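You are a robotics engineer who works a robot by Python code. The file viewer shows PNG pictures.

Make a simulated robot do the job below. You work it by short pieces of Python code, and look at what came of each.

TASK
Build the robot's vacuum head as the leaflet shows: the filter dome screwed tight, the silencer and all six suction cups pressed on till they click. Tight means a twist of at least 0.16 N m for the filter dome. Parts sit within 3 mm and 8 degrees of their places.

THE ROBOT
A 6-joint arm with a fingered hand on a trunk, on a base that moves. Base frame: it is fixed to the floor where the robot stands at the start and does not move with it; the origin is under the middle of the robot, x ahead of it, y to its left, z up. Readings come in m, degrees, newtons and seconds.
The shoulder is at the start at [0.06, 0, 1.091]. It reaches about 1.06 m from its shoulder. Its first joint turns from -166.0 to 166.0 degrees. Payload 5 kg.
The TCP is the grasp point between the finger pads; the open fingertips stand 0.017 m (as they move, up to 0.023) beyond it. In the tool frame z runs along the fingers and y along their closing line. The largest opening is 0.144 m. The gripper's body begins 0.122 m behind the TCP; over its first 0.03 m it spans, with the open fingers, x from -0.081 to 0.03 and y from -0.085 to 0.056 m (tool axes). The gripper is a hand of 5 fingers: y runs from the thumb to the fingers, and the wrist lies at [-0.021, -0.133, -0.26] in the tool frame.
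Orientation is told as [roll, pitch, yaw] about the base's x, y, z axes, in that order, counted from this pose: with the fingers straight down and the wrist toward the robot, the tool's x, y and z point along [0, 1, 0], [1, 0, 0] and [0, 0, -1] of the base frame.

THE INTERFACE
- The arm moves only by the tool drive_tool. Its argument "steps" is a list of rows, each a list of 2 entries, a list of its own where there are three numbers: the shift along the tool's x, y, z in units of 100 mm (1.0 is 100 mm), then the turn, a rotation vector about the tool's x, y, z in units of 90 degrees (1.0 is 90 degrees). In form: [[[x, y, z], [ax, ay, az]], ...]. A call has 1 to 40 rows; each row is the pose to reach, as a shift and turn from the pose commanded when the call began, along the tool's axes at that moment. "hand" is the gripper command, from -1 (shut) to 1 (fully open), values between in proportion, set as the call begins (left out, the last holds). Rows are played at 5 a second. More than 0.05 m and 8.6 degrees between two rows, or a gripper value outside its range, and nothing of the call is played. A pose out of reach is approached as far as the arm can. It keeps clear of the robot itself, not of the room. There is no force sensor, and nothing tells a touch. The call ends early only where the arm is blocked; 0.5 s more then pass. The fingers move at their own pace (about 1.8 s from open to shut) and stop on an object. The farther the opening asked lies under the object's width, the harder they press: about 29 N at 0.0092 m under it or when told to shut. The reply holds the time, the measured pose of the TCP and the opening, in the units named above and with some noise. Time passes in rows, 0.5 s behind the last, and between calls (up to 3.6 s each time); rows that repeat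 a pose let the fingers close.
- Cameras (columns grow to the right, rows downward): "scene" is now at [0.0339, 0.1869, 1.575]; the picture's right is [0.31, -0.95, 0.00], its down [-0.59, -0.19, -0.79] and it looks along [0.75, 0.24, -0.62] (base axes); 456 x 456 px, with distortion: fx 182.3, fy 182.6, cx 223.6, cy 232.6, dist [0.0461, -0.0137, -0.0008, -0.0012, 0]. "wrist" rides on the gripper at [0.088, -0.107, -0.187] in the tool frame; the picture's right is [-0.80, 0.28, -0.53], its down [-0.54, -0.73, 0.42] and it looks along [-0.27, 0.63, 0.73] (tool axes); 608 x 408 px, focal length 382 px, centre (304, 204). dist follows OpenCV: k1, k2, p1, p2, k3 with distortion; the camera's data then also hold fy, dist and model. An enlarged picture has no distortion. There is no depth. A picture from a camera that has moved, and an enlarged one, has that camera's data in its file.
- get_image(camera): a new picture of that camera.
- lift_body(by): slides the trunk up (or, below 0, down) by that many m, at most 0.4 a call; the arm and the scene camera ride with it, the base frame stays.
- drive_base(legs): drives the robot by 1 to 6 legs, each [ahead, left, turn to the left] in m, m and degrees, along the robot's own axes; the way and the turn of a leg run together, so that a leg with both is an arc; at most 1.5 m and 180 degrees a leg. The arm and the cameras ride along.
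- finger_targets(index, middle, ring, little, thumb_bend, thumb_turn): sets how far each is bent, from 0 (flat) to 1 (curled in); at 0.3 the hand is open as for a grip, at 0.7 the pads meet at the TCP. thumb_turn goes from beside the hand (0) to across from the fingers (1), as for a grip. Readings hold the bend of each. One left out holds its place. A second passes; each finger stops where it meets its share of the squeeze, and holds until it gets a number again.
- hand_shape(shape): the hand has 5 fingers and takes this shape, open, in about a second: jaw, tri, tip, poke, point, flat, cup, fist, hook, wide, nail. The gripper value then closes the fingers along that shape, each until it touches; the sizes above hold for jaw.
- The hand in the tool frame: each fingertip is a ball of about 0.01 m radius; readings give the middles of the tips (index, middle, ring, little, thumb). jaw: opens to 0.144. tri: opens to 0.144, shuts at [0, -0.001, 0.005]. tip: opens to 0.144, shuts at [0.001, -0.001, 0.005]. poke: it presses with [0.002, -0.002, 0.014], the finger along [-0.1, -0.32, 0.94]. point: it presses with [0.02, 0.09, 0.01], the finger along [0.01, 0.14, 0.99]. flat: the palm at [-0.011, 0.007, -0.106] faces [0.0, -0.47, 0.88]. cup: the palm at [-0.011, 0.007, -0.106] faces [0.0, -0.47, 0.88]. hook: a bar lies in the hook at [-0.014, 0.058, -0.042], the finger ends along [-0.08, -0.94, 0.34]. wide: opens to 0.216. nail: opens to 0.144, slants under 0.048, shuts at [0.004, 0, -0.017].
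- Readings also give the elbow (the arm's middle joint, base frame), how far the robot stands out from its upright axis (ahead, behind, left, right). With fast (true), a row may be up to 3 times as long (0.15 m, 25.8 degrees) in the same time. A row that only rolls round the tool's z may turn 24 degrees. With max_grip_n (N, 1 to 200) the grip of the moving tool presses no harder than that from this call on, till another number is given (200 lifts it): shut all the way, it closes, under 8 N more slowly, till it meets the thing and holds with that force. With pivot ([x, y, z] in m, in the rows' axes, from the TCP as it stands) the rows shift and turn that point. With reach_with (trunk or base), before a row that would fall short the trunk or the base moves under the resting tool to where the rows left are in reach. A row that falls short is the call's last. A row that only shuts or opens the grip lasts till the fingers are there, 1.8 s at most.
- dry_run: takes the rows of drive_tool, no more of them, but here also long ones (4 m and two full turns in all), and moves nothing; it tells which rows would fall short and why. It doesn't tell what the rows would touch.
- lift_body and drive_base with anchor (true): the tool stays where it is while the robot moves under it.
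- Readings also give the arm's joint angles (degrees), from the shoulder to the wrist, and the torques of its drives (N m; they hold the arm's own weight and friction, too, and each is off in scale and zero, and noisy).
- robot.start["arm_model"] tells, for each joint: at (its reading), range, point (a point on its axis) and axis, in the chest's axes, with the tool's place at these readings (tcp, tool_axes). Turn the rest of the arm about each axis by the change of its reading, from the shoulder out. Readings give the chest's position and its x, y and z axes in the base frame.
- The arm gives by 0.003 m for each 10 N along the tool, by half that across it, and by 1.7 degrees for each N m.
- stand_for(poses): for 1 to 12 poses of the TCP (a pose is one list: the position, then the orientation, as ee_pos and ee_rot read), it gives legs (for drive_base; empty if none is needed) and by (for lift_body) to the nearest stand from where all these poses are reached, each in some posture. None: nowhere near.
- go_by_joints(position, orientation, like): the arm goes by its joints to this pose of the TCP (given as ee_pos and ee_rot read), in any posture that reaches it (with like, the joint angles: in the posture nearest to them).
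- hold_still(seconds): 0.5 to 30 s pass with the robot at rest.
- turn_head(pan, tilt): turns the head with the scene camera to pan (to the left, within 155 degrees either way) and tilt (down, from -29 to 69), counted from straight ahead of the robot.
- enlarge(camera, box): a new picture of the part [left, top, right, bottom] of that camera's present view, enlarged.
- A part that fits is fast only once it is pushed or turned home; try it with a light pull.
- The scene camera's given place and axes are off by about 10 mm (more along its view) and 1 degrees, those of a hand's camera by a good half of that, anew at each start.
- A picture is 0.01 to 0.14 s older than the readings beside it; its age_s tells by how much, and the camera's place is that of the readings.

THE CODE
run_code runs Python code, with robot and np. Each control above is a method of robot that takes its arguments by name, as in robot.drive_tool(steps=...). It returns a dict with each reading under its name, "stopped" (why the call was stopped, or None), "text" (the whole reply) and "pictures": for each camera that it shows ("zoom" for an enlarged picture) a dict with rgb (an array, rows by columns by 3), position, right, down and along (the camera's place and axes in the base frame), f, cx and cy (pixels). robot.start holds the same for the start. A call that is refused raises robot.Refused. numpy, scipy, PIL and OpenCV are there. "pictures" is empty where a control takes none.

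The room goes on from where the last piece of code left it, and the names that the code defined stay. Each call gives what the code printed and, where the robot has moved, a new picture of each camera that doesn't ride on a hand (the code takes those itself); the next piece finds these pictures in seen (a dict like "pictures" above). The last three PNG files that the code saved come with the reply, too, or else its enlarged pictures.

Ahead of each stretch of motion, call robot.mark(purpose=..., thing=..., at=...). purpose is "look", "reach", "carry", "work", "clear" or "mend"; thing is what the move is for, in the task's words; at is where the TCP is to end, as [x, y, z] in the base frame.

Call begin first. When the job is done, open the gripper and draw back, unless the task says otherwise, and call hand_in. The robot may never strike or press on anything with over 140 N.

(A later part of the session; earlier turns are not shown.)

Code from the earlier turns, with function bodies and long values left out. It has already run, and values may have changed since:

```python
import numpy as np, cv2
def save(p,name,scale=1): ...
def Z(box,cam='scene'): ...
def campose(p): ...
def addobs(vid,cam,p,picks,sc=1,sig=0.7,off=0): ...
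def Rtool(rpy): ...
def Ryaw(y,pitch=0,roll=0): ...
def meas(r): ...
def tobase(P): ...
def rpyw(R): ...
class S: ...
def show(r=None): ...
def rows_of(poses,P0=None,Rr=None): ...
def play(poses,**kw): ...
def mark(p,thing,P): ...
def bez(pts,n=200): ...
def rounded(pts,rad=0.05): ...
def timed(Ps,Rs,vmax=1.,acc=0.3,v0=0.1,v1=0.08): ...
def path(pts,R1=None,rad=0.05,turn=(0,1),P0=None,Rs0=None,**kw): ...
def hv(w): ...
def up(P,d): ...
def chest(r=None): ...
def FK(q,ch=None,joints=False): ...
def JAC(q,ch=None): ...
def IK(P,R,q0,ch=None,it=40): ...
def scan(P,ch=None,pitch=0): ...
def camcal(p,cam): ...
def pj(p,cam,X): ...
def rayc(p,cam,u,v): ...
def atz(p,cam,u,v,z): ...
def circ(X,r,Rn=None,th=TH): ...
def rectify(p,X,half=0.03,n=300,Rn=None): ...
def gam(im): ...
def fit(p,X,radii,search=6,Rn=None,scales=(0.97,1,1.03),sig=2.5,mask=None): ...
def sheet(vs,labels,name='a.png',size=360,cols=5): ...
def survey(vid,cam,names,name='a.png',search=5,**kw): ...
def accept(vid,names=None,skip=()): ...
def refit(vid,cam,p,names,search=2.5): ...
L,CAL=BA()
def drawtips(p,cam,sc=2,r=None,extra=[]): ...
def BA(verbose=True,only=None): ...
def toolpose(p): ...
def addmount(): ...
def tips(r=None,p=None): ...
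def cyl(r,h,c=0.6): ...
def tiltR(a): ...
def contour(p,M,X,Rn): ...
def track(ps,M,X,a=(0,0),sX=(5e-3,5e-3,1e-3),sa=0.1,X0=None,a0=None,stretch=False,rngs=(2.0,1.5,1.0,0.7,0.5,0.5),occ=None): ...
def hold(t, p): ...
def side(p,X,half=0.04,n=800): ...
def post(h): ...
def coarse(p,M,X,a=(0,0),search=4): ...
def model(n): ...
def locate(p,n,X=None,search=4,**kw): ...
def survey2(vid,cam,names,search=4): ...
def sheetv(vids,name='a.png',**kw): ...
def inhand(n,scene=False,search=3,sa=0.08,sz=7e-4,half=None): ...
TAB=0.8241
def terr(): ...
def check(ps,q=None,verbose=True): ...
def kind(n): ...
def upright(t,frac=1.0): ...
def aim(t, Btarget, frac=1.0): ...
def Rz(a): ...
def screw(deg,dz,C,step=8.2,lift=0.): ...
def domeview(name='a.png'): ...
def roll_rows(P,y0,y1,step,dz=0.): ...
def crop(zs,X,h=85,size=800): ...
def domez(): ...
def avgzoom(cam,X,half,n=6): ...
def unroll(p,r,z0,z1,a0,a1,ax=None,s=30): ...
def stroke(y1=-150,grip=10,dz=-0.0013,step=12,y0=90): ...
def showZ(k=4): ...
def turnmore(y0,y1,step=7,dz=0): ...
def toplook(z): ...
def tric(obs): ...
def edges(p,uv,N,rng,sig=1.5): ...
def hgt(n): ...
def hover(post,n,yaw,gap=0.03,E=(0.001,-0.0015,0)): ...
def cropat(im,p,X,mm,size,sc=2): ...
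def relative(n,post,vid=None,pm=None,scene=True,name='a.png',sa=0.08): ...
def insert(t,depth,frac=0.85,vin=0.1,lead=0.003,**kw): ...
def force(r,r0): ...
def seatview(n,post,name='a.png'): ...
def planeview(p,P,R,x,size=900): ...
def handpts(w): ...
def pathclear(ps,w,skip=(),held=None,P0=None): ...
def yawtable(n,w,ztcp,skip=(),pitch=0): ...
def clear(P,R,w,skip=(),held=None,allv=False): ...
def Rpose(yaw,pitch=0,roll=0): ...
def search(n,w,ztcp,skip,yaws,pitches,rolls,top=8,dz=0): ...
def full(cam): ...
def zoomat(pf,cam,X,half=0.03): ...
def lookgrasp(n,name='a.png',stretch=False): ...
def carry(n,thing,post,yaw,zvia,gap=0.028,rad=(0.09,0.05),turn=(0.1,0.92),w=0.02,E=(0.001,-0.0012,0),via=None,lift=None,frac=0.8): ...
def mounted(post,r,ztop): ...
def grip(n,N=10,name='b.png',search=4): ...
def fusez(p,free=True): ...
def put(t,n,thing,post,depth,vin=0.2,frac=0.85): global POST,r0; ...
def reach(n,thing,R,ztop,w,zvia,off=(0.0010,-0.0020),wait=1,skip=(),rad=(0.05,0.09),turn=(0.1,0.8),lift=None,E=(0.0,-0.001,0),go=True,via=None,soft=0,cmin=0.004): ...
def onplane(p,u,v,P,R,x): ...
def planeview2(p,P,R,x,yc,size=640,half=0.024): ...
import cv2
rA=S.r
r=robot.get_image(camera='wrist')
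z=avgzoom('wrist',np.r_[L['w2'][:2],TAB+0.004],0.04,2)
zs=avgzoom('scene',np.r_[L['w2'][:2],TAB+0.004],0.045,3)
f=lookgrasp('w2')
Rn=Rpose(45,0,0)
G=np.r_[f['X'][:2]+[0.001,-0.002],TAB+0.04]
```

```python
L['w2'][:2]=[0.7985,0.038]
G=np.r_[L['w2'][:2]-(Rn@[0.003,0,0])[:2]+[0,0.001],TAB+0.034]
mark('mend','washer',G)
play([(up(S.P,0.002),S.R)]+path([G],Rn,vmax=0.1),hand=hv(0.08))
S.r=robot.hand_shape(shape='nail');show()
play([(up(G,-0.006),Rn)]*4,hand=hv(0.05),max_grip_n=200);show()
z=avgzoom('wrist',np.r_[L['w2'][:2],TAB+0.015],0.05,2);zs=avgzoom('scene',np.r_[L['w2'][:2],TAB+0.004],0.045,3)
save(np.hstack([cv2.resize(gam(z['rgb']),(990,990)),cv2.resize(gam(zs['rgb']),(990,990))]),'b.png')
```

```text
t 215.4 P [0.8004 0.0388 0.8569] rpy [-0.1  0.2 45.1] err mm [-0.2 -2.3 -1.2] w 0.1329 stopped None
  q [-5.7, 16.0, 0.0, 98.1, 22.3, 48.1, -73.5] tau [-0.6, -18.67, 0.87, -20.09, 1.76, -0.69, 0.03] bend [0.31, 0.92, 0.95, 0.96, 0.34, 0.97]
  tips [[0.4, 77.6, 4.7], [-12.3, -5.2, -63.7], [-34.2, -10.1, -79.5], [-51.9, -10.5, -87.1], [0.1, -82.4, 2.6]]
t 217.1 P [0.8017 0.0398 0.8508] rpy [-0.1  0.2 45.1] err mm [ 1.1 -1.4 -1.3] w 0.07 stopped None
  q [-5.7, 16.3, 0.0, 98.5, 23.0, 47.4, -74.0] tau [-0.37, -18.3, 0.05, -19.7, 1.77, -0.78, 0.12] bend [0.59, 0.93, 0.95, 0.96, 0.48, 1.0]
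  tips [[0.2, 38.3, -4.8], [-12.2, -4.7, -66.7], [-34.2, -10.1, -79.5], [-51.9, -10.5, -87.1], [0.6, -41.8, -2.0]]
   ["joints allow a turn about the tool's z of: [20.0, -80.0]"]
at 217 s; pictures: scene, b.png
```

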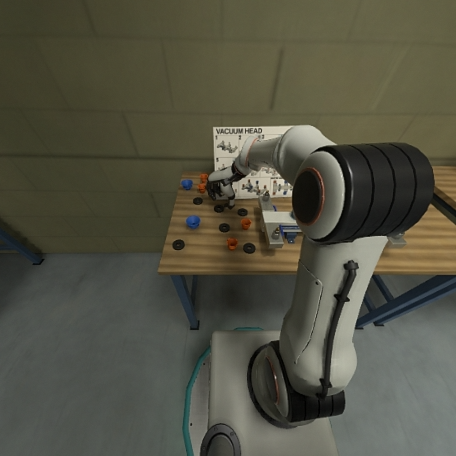

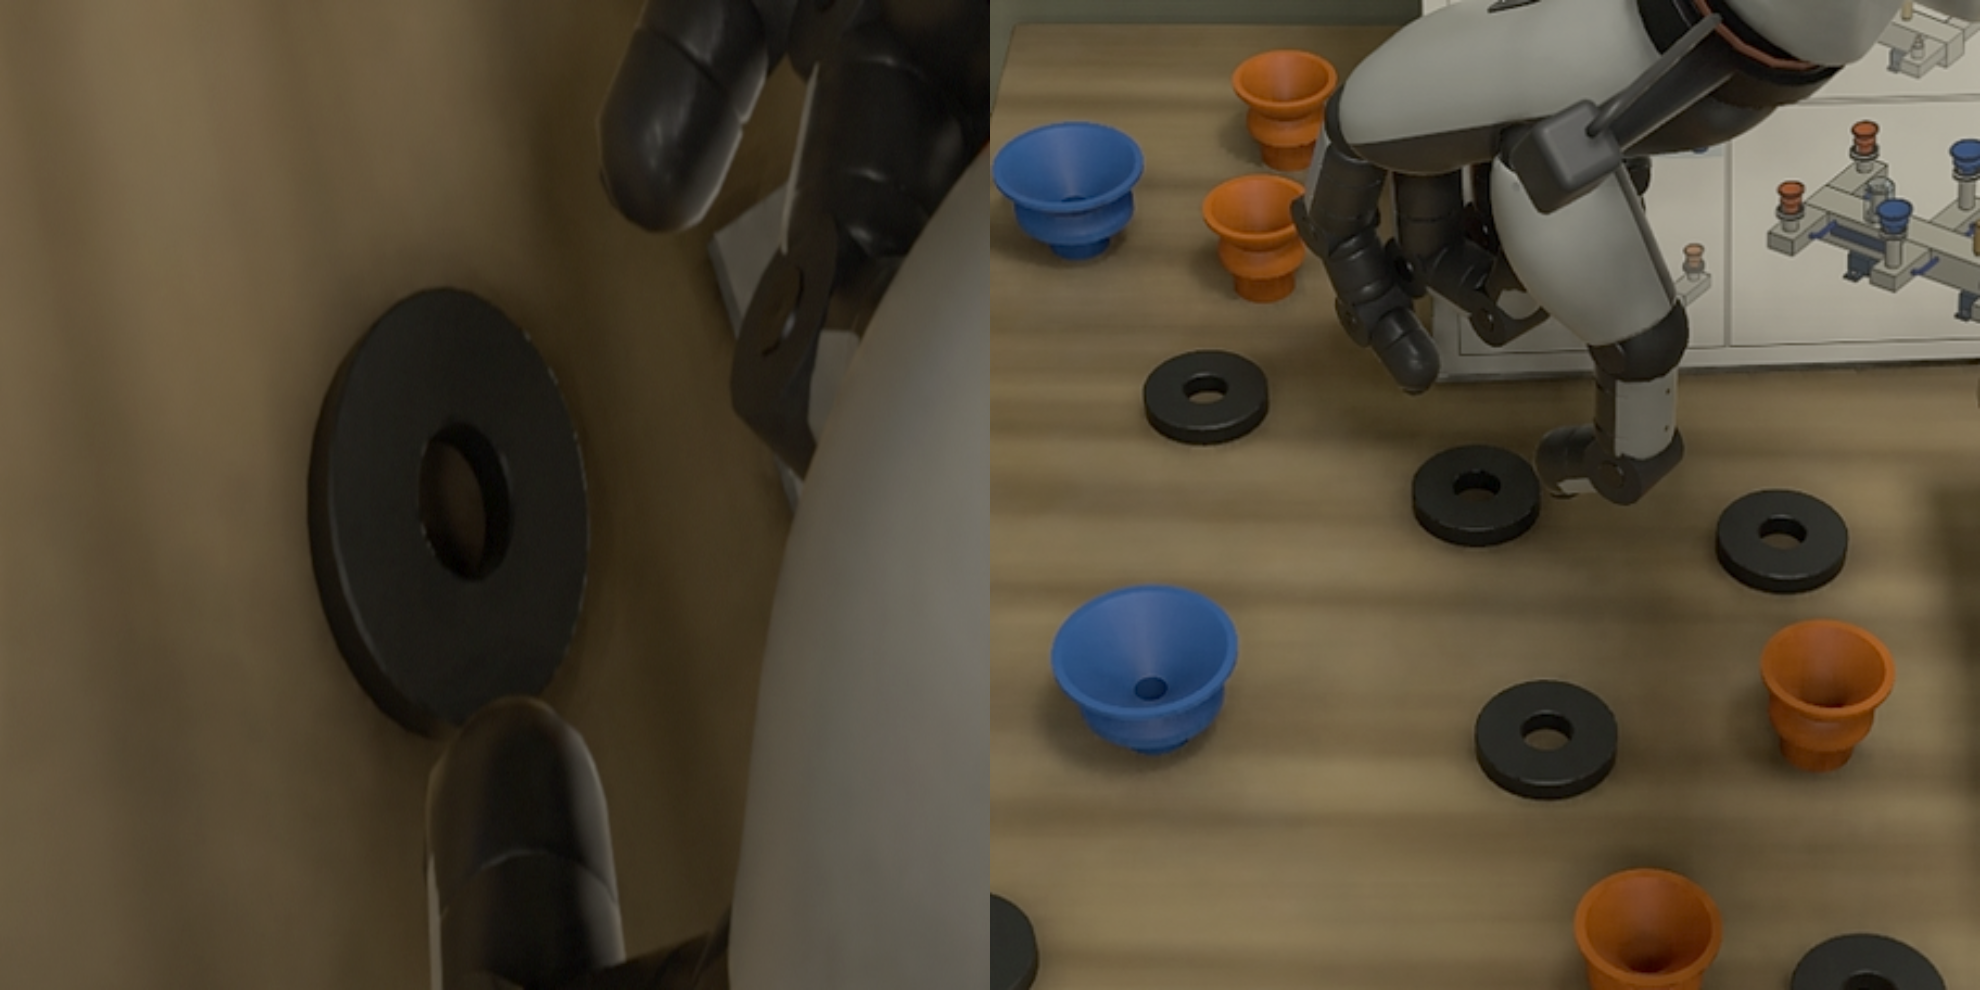

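```python
z=avgzoom('wrist',np.r_[L['w2'][:2],TAB+0.02],0.055,3);zs=avgzoom('scene',np.r_[L['w2'][:2],TAB+0.02],0.045,4)
print(z['rgb'].shape,zs['rgb'].shape)
P,R=toolpose(z)
def toolgrid(p,cam,P,R,x=0.0,ys=np.arange(-70,71,10),zs_=np.arange(-40,31,10),sc=8,yr=(-75,75),zr=(-50,35)):
    yy,zz=np.meshgrid(np.arange(yr[1],yr[0],-1/sc),np.arange(zr[0],zr[1],1/sc))
    X=np.stack([np.full_like(yy,x*1000),yy,zz],-1).reshape(-1,3)/1000@R.T+P
    uv=pj(p,cam,X).reshape(yy.shape+(2,)).astype(np.float32)
    im=cv2.remap(gam(gam(p['rgb'])),uv[...,0],uv[...,1],cv2.INTER_CUBIC)
    for y in ys:
        for z_ in zs_:
            c=(int((yr[1]-y)*sc),int((z_-zr[0])*sc));cv2.circle(im,c,2,(0,255,0),-1)
        cv2.putText(im,str(y),(int((yr[1]-y)*sc)-10,14),0,0.5,(255,255,0),1)
    for z_ in zs_: cv2.putText(im,str(z_),(2,int((z_-zr[0])*sc)),0,0.5,(255,255,0),1)
    return im
save(np.vstack([toolgrid(zs,'scene',P,R),toolgrid(z,'wrist',P,R)]),'a.png')
f=lookgrasp('w2',name='b.png')
```

```text
(408, 608, 3) (456, 456, 3)
w2 seen off by [-1.8 -0.4] good 0.81 st [0. 0.] in tool [ 4.6  1.5 19.9] corr [-4.2 -1.1 -0. ] tool err [ 0.3 -1.3  0.5]
at 217 s; pictures: a.png, b.png
```

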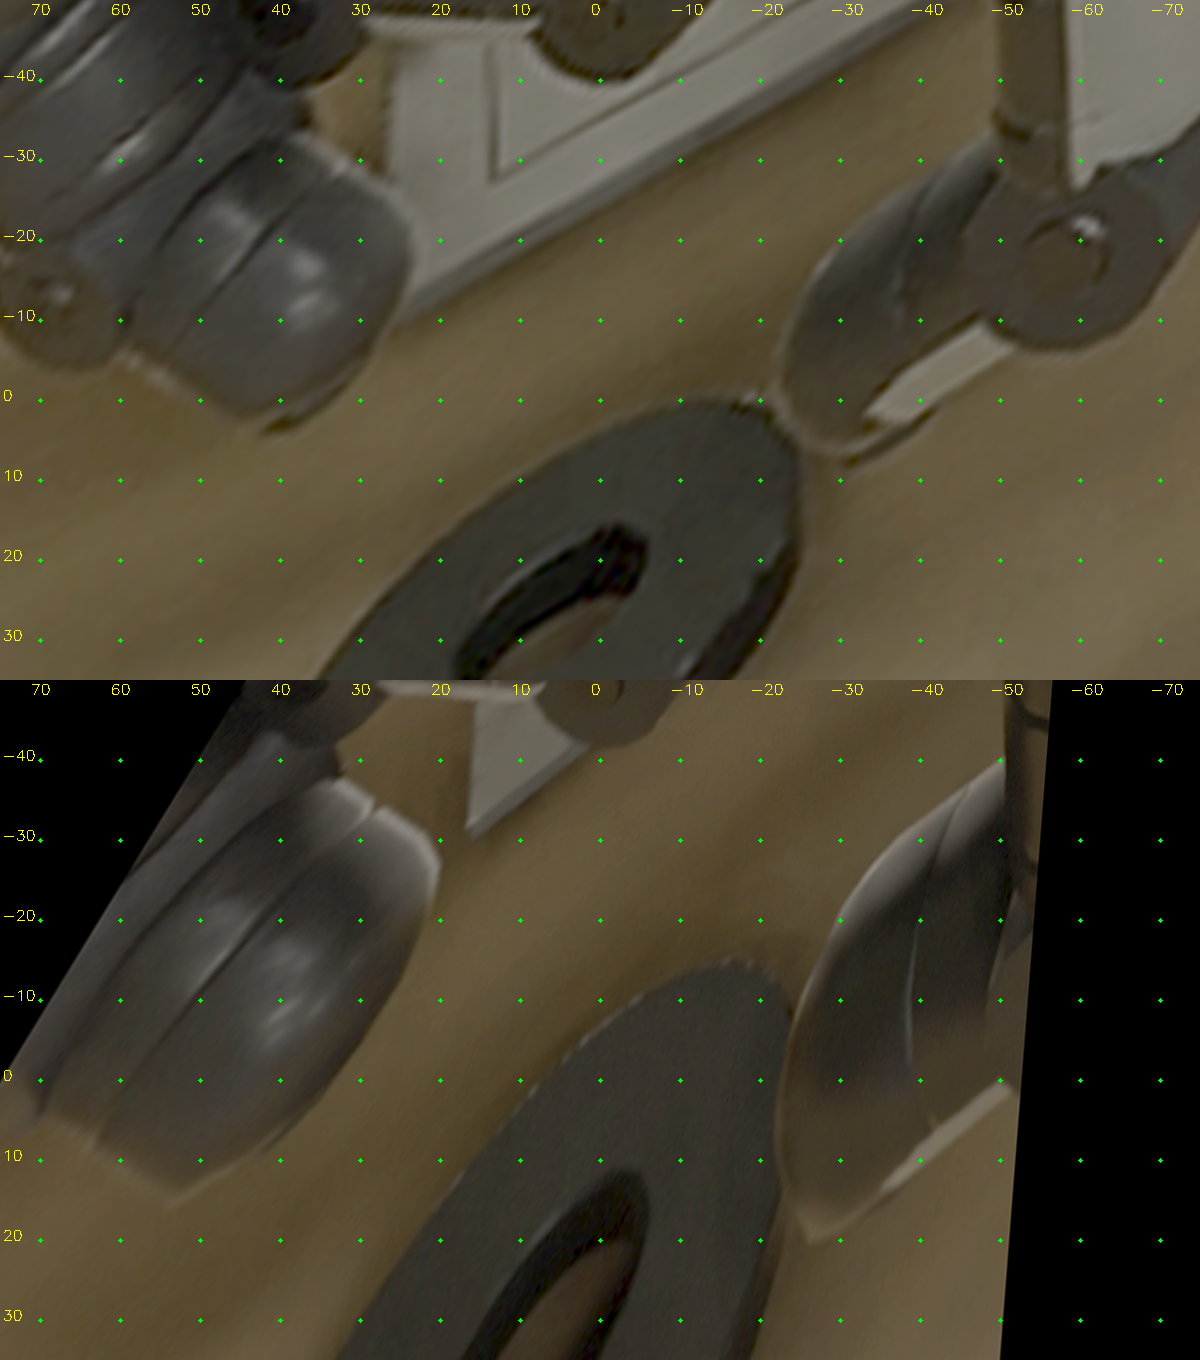

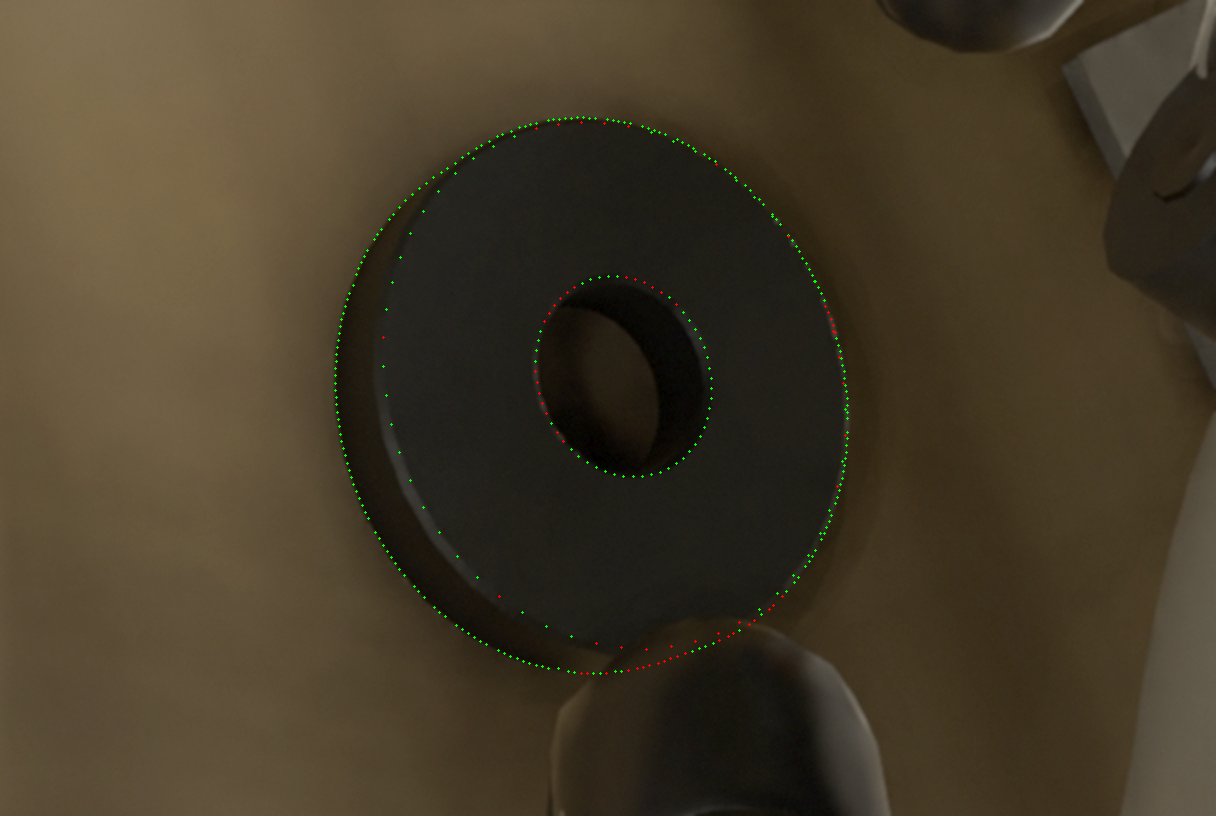

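```python
G=S.P+S.R@[0.0033,0.0005,0];G[2]=TAB+0.0055
rB=S.r
mark('mend','washer',G)
play(path([G],vmax=0.08,v1=0.04));show();print(force(S.r,rB))
f=lookgrasp('w2',name='b.png')
z=avgzoom('wrist',np.r_[L['w2'][:2],TAB+0.008],0.04,3);zs=avgzoom('scene',np.r_[L['w2'][:2],TAB+0.01],0.045,4)
save(np.hstack([cv2.resize(drawtips(z,'wrist'),(1216,816)),cv2.resize(drawtips(zs,'scene'),(780,816))]),'a.png')
```

```text
t 219.0 P [0.7989 0.0379 0.8292] rpy [-0.1  0.2 45.1] err mm [ 1.  -1.3 -0.4] w 0.0502 stopped None
  q [-6.0, 17.4, 0.0, 100.4, 25.8, 44.4, -75.5] tau [0.25, -18.69, 0.58, -19.37, 1.79, -0.75, 0.07] bend [0.65, 0.93, 0.95, 0.96, 0.48, 1.0]
  tips [[1.6, 35.0, -14.2], [-12.2, -4.7, -66.7], [-34.2, -10.1, -79.5], [-51.9, -10.5, -87.1], [2.1, -35.0, -15.9]]
   ["joints allow a turn about the tool's z of: [20.0, -80.0]"]
[ 0.8983 -0.7008  0.6656]
w2 seen off by [-1.4 -0.5] good 0.71 st [0. 0.] in tool [ 1.5  0.4 -2.7] corr [-1.3  0.4 -0. ] tool err [ 0.5 -0.9  0.4]
at 219 s; pictures: scene, b.png, a.png
```

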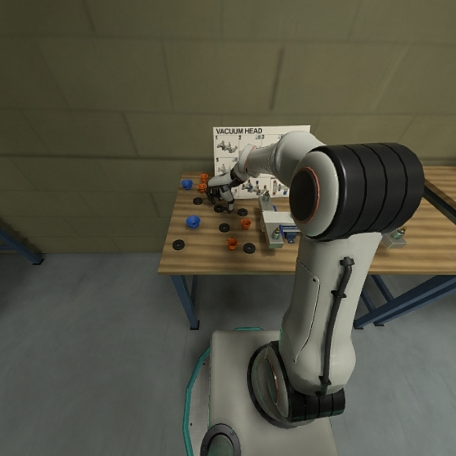

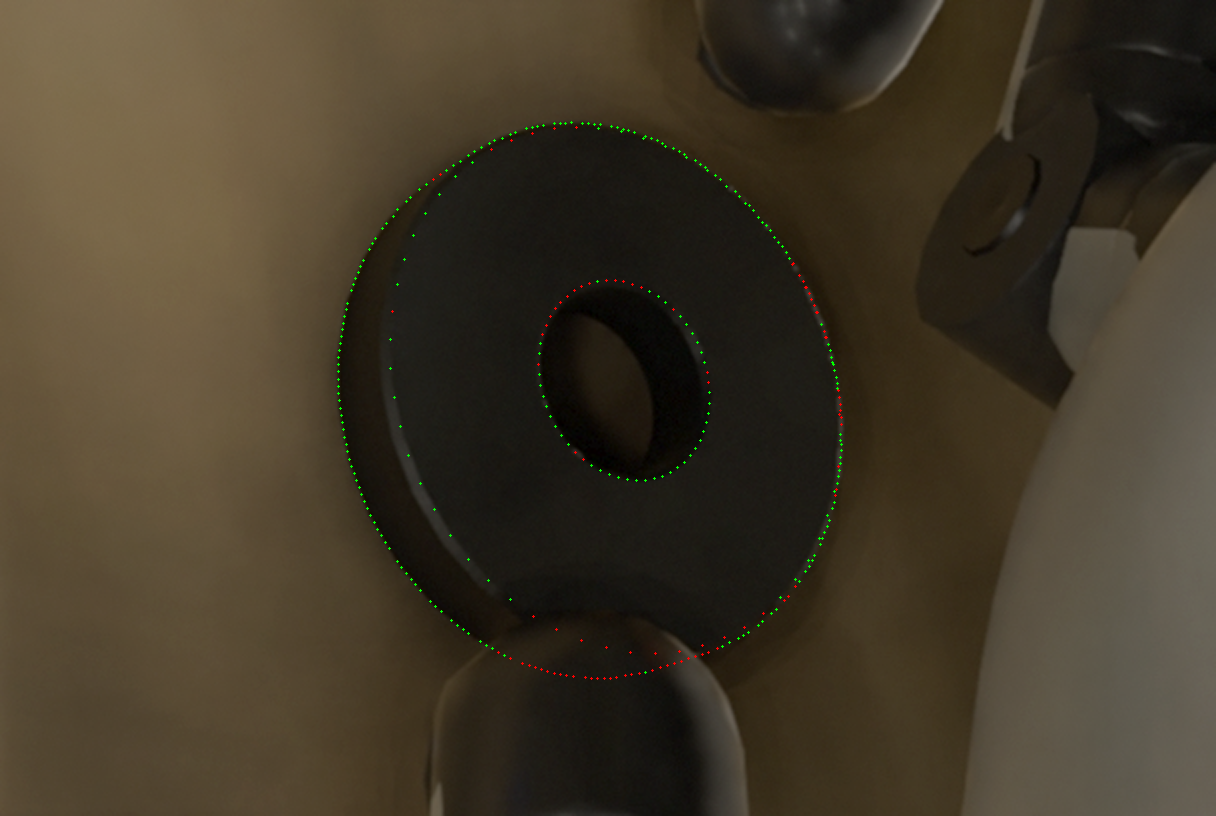

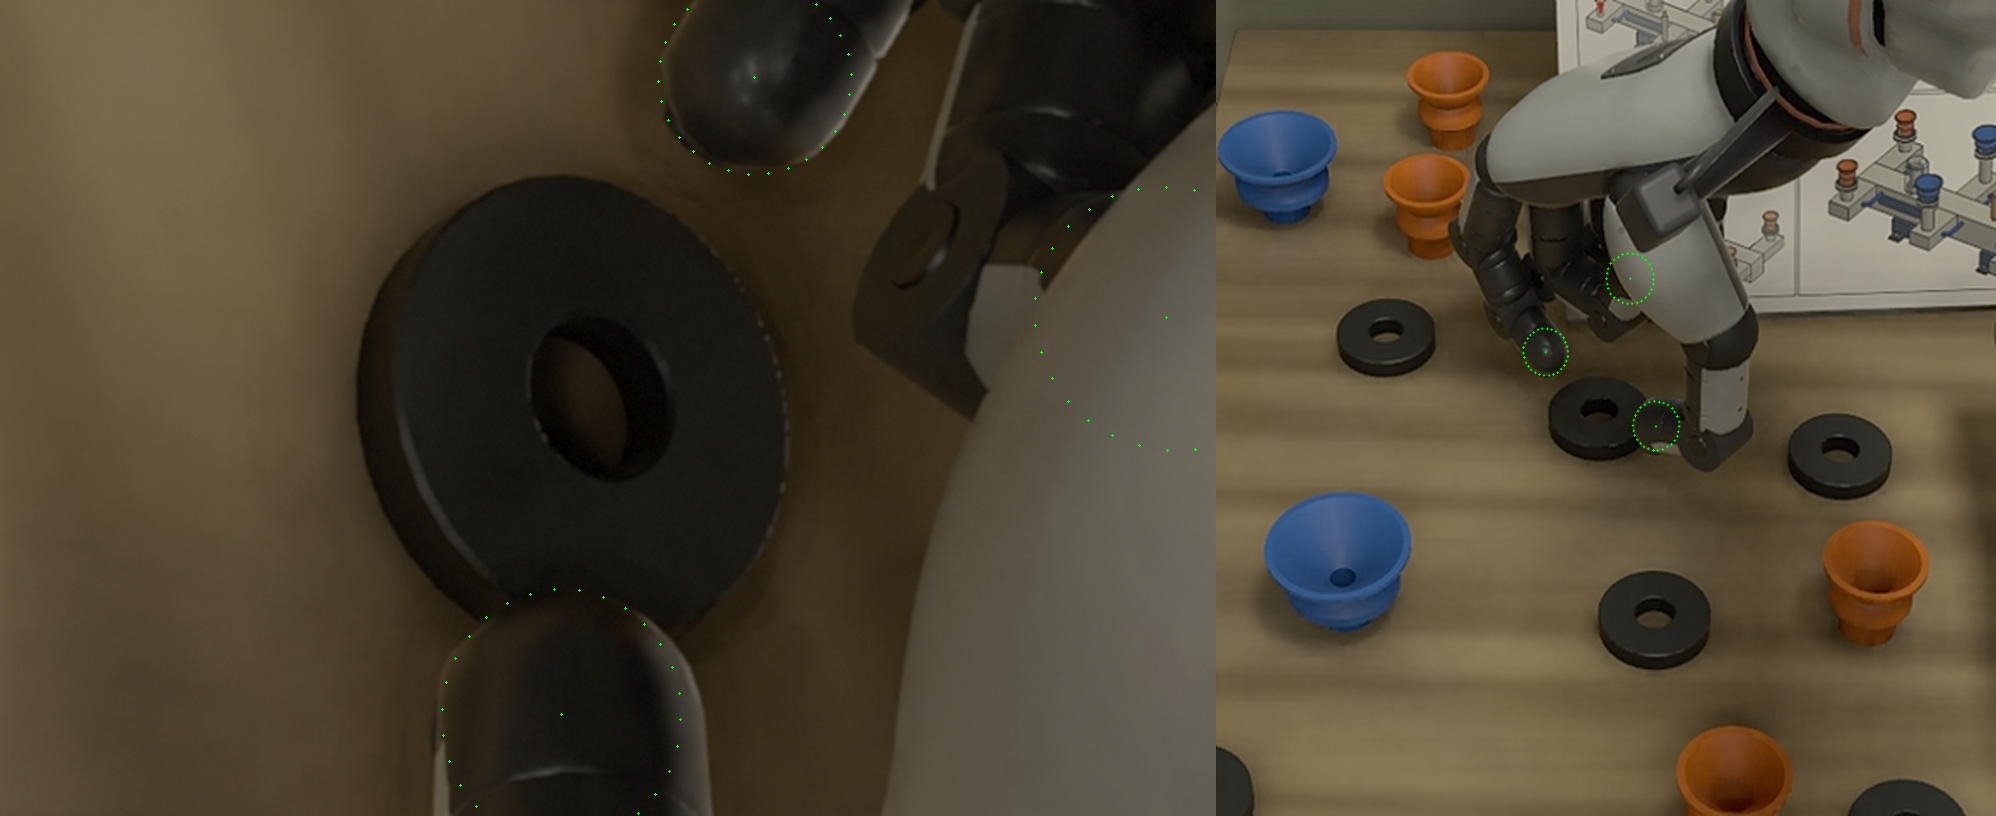

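```python
G=S.P+S.R@[-0.0005,0.0005,0];G[2]=TAB-0.0045
rB=S.r
mark('mend','washer',G)
play(path([G],vmax=0.04,v1=0.02));show();print(force(S.r,rB))
f=lookgrasp('w2',name='b.png')
z=avgzoom('wrist',np.r_[L['w2'][:2],TAB+0.008],0.04,3);zs=avgzoom('scene',np.r_[L['w2'][:2],TAB+0.01],0.045,4)
save(np.hstack([cv2.resize(drawtips(z,'wrist'),(1216,816)),cropat(gam(zs['rgb']),zs,np.r_[L['w2'][:2],TAB+0.01],60,816,1)[:,18:798]]),'a.png')
```

```text
t 220.7 P [0.7986 0.0397 0.8177] rpy [-0.1  0.2 45.1] err mm [ 0.7 -0.2 -1.9] w 0.0502 stopped None
  q [-6.0, 18.2, 0.0, 100.8, 27.1, 43.3, -76.5] tau [0.07, -18.28, 0.82, -19.11, 1.77, -0.71, 0.08] bend [0.65, 0.93, 0.95, 0.96, 0.48, 1.0]
  tips [[1.6, 35.0, -14.2], [-12.2, -4.7, -66.7], [-34.2, -10.1, -79.5], [-51.9, -10.5, -87.1], [2.1, -35.0, -15.9]]
   ["joints allow a turn about the tool's z of: [20.0, -80.0]"]
[-0.2763  0.0233 -0.6658]
w2 seen off by [-2.  -0.3] good 0.81 st [ 0. -0.] in tool [  2.7  -0.8 -13.3] corr [-1.4 -1.4 -0. ] tool err [ 0.   0.3 -0.2]
at 221 s; pictures: scene, b.png, a.png
```

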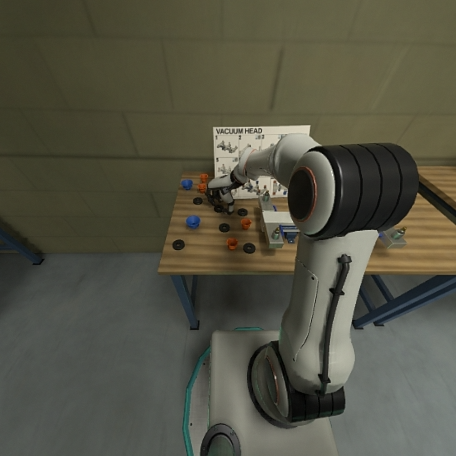

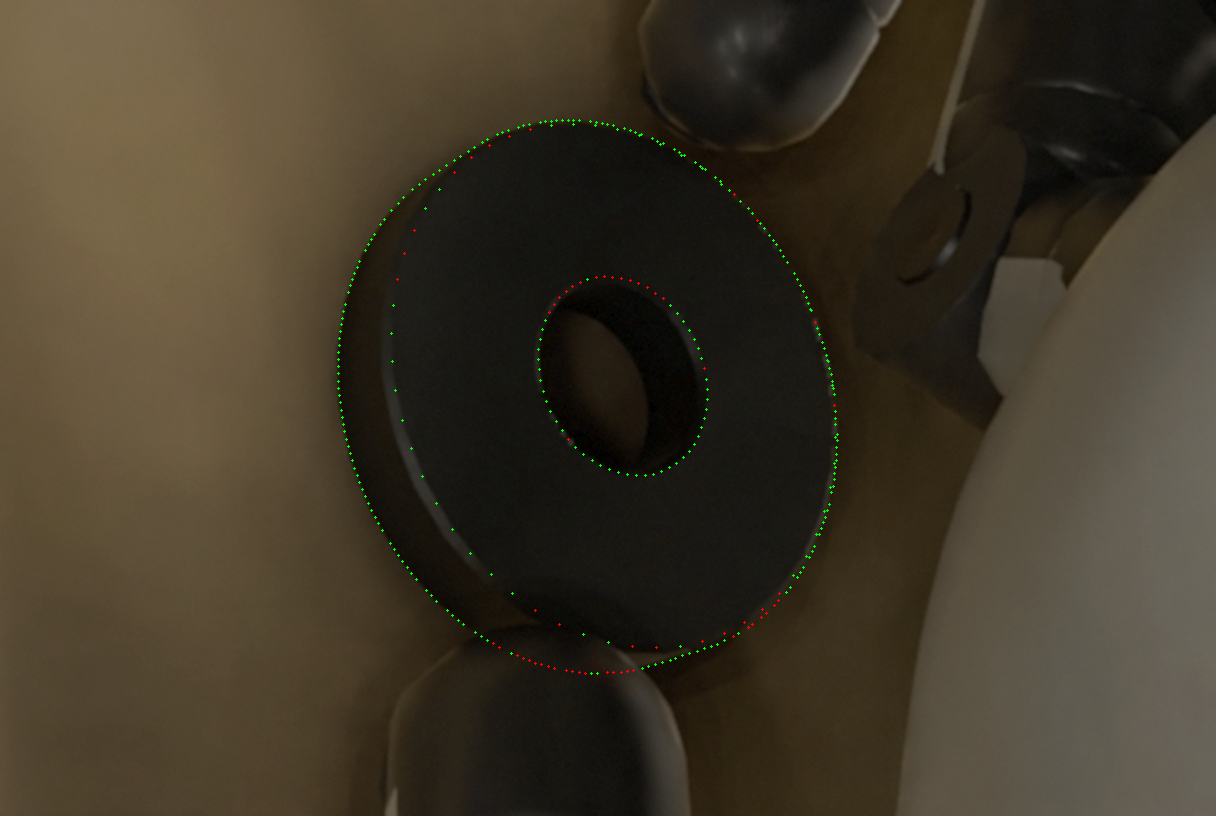

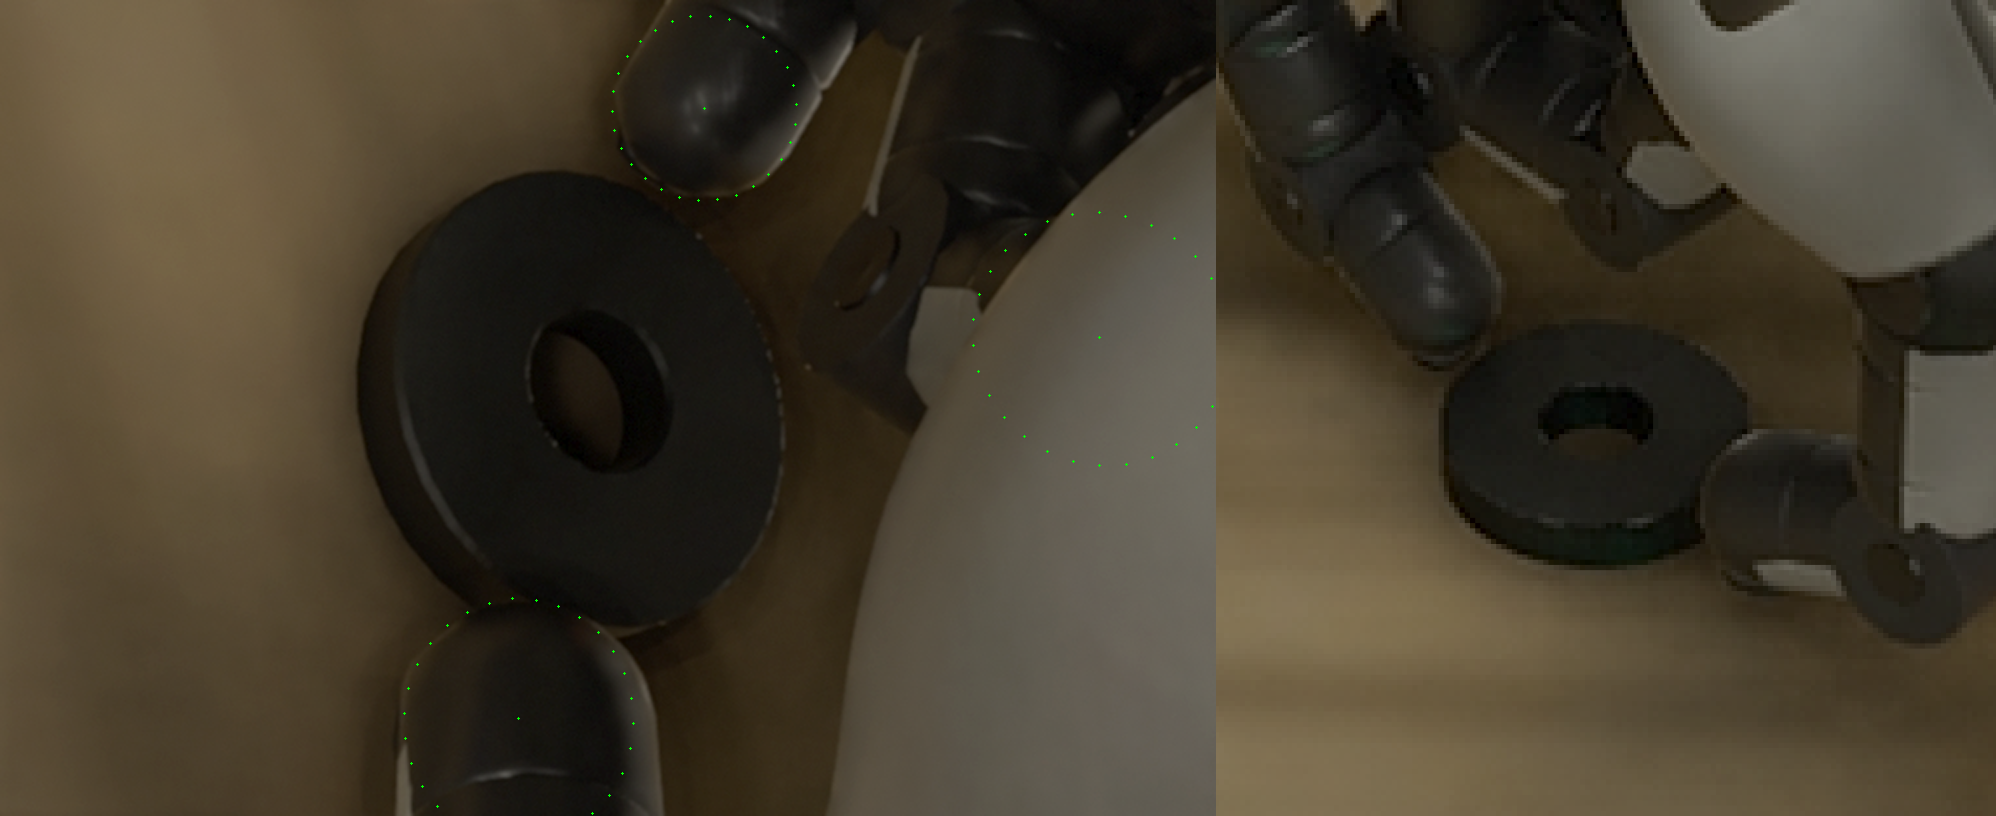

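```python
G=S.P.copy();G[2]=TAB-0.0065
rB=S.r
mark('mend','washer',G)
play([(G,S.R),(G,S.R)],hand=-1,max_grip_n=5);show();print(force(S.r,rB))
z=avgzoom('wrist',np.r_[L['w2'][:2],TAB+0.008],0.04,3);zs=avgzoom('scene',np.r_[L['w2'][:2],TAB+0.01],0.045,4)
save(np.hstack([cv2.resize(drawtips(z,'wrist'),(1216,816)),cropat(gam(zs['rgb']),zs,np.r_[L['w2'][:2],TAB+0.01],60,816,1)[:,18:798]]),'a.png')
f=lookgrasp('w2',name='b.png')
```

```text
t 221.5 P [0.7987 0.0396 0.8171] rpy [-0.1  0.2 45.1] err mm [ 0.8 -0.2 -0.5] w 0.0389 stopped None
  q [-6.0, 18.3, 0.0, 100.9, 27.4, 43.1, -76.6] tau [0.16, -18.18, 0.87, -18.98, 1.52, -0.73, 0.02] bend [0.7, 0.93, 0.95, 0.96, 0.48, 1.0]
  tips [[2.7, 29.1, -15.4], [-12.2, -4.7, -66.7], [-34.2, -10.1, -79.5], [-51.9, -10.5, -87.1], [1.7, -31.3, -17.9]]
   ["joints allow a turn about the tool's z of: [20.0, -80.0]"]
[ 0.589  -0.383  -0.1795]
w2 seen off by [-0.4 -1.4] good 0.69 st [0. 0.] in tool [  2.6  -2.1 -14.9] corr [-0.5 -2.1 -0. ] tool err [0.6 0.  0.2]
at 221 s; pictures: scene, a.png, b.png
```

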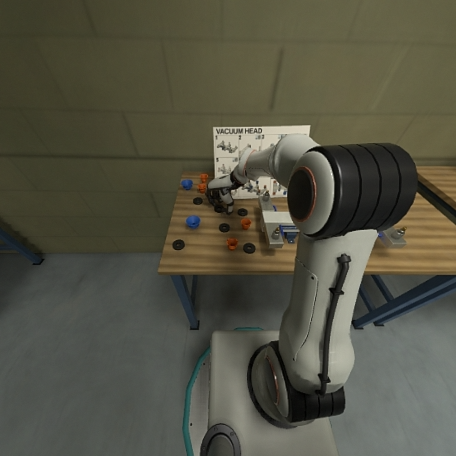

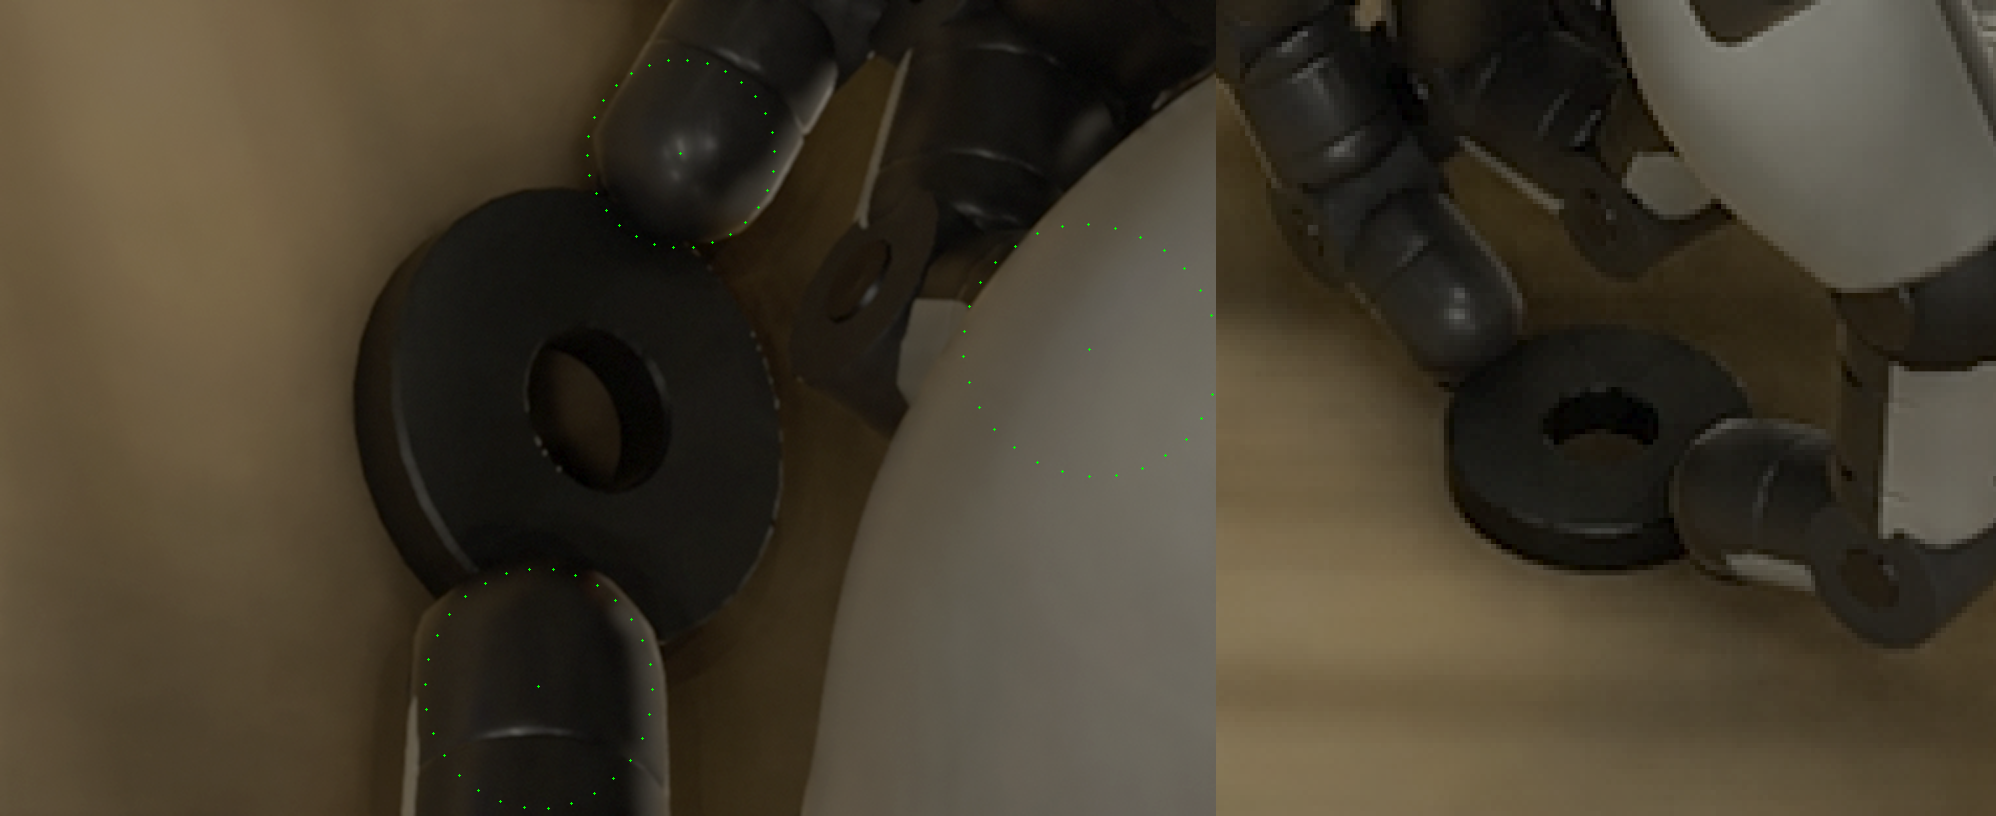

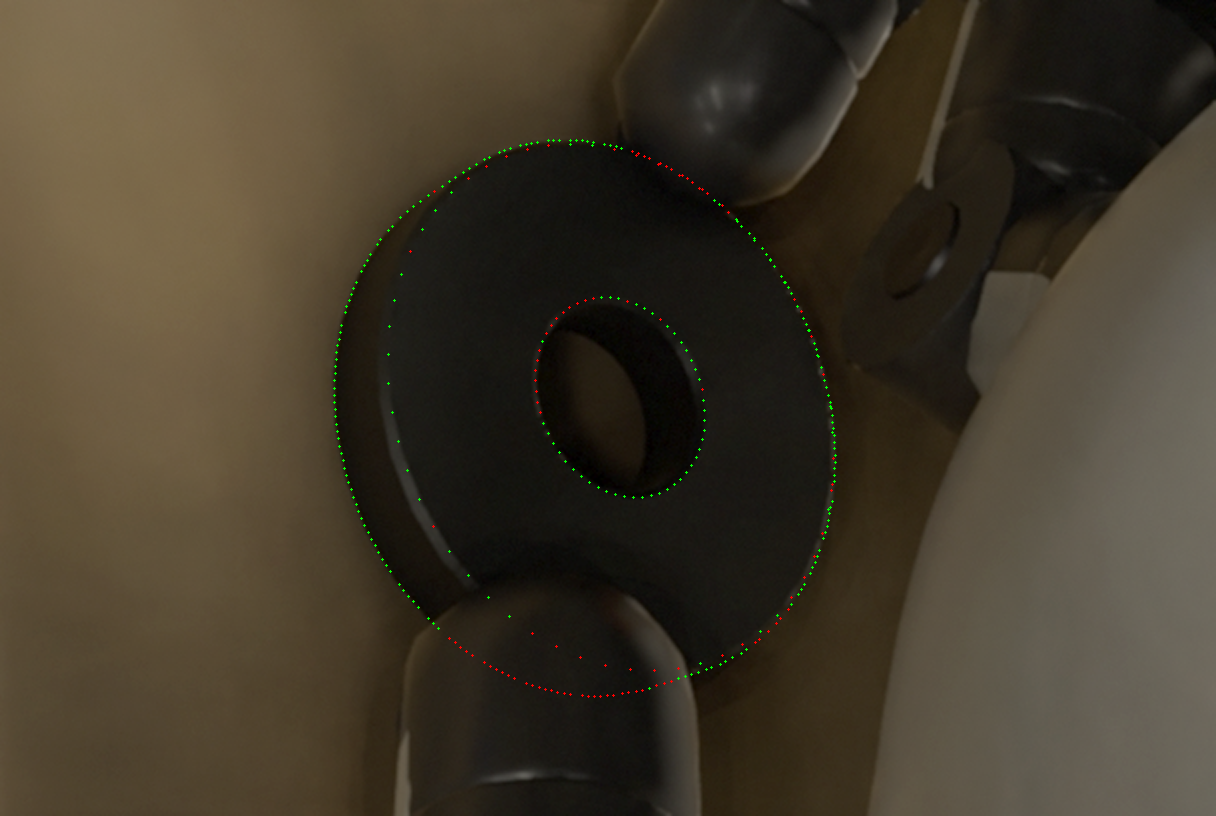

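```python
Rn=Rpose(45,2.0,0)
C=np.array([0.002,-0.001,-0.012]);G=S.P+S.R@C-Rn@C;G[2]=TAB-0.0092
rB=S.r
mark('mend','washer',G)
play([(S.P,S.R),(G,Rn)],hand=hv(0.05));show();print(force(S.r,rB))
z=avgzoom('wrist',np.r_[L['w2'][:2],TAB+0.008],0.04,3);zs=avgzoom('scene',np.r_[L['w2'][:2],TAB+0.01],0.045,4)
save(np.hstack([cv2.resize(drawtips(z,'wrist'),(1216,816)),cropat(gam(zs['rgb']),zs,np.r_[L['w2'][:2],TAB+0.01],60,816,1)[:,18:798]]),'a.png')
f=lookgrasp('w2',name='b.png')
```

```text
t 223.3 P [0.7988 0.0387 0.8159] rpy [ 0. -2. 45.] err mm [ 1.1 -1.5  1. ] w 0.0497 stopped None
  q [-5.2, 17.6, 0.0, 102.8, 32.8, 41.6, -81.2] tau [-0.96, -16.36, 0.62, -17.31, 1.58, -0.41, 0.06] bend [0.64, 0.93, 0.95, 0.96, 0.47, 1.0]
  tips [[1.7, 34.6, -14.6], [-12.1, -6.5, -66.5], [-35.1, -10.2, -77.9], [-51.9, -10.5, -87.1], [0.9, -36.2, -15.7]]
   ["joints allow a turn about the tool's z of: [20.0, -80.0]"]
[-1.8229 -0.1557 -3.1351]
w2 seen off by [-0.  -1.1] good 0.83 st [0. 0.] in tool [  2.7  -1.  -15.5] corr [-0.7 -2.   0. ] tool err [ 1.6 -0.2  2.4]
at 223 s; pictures: scene, a.png, b.png
```

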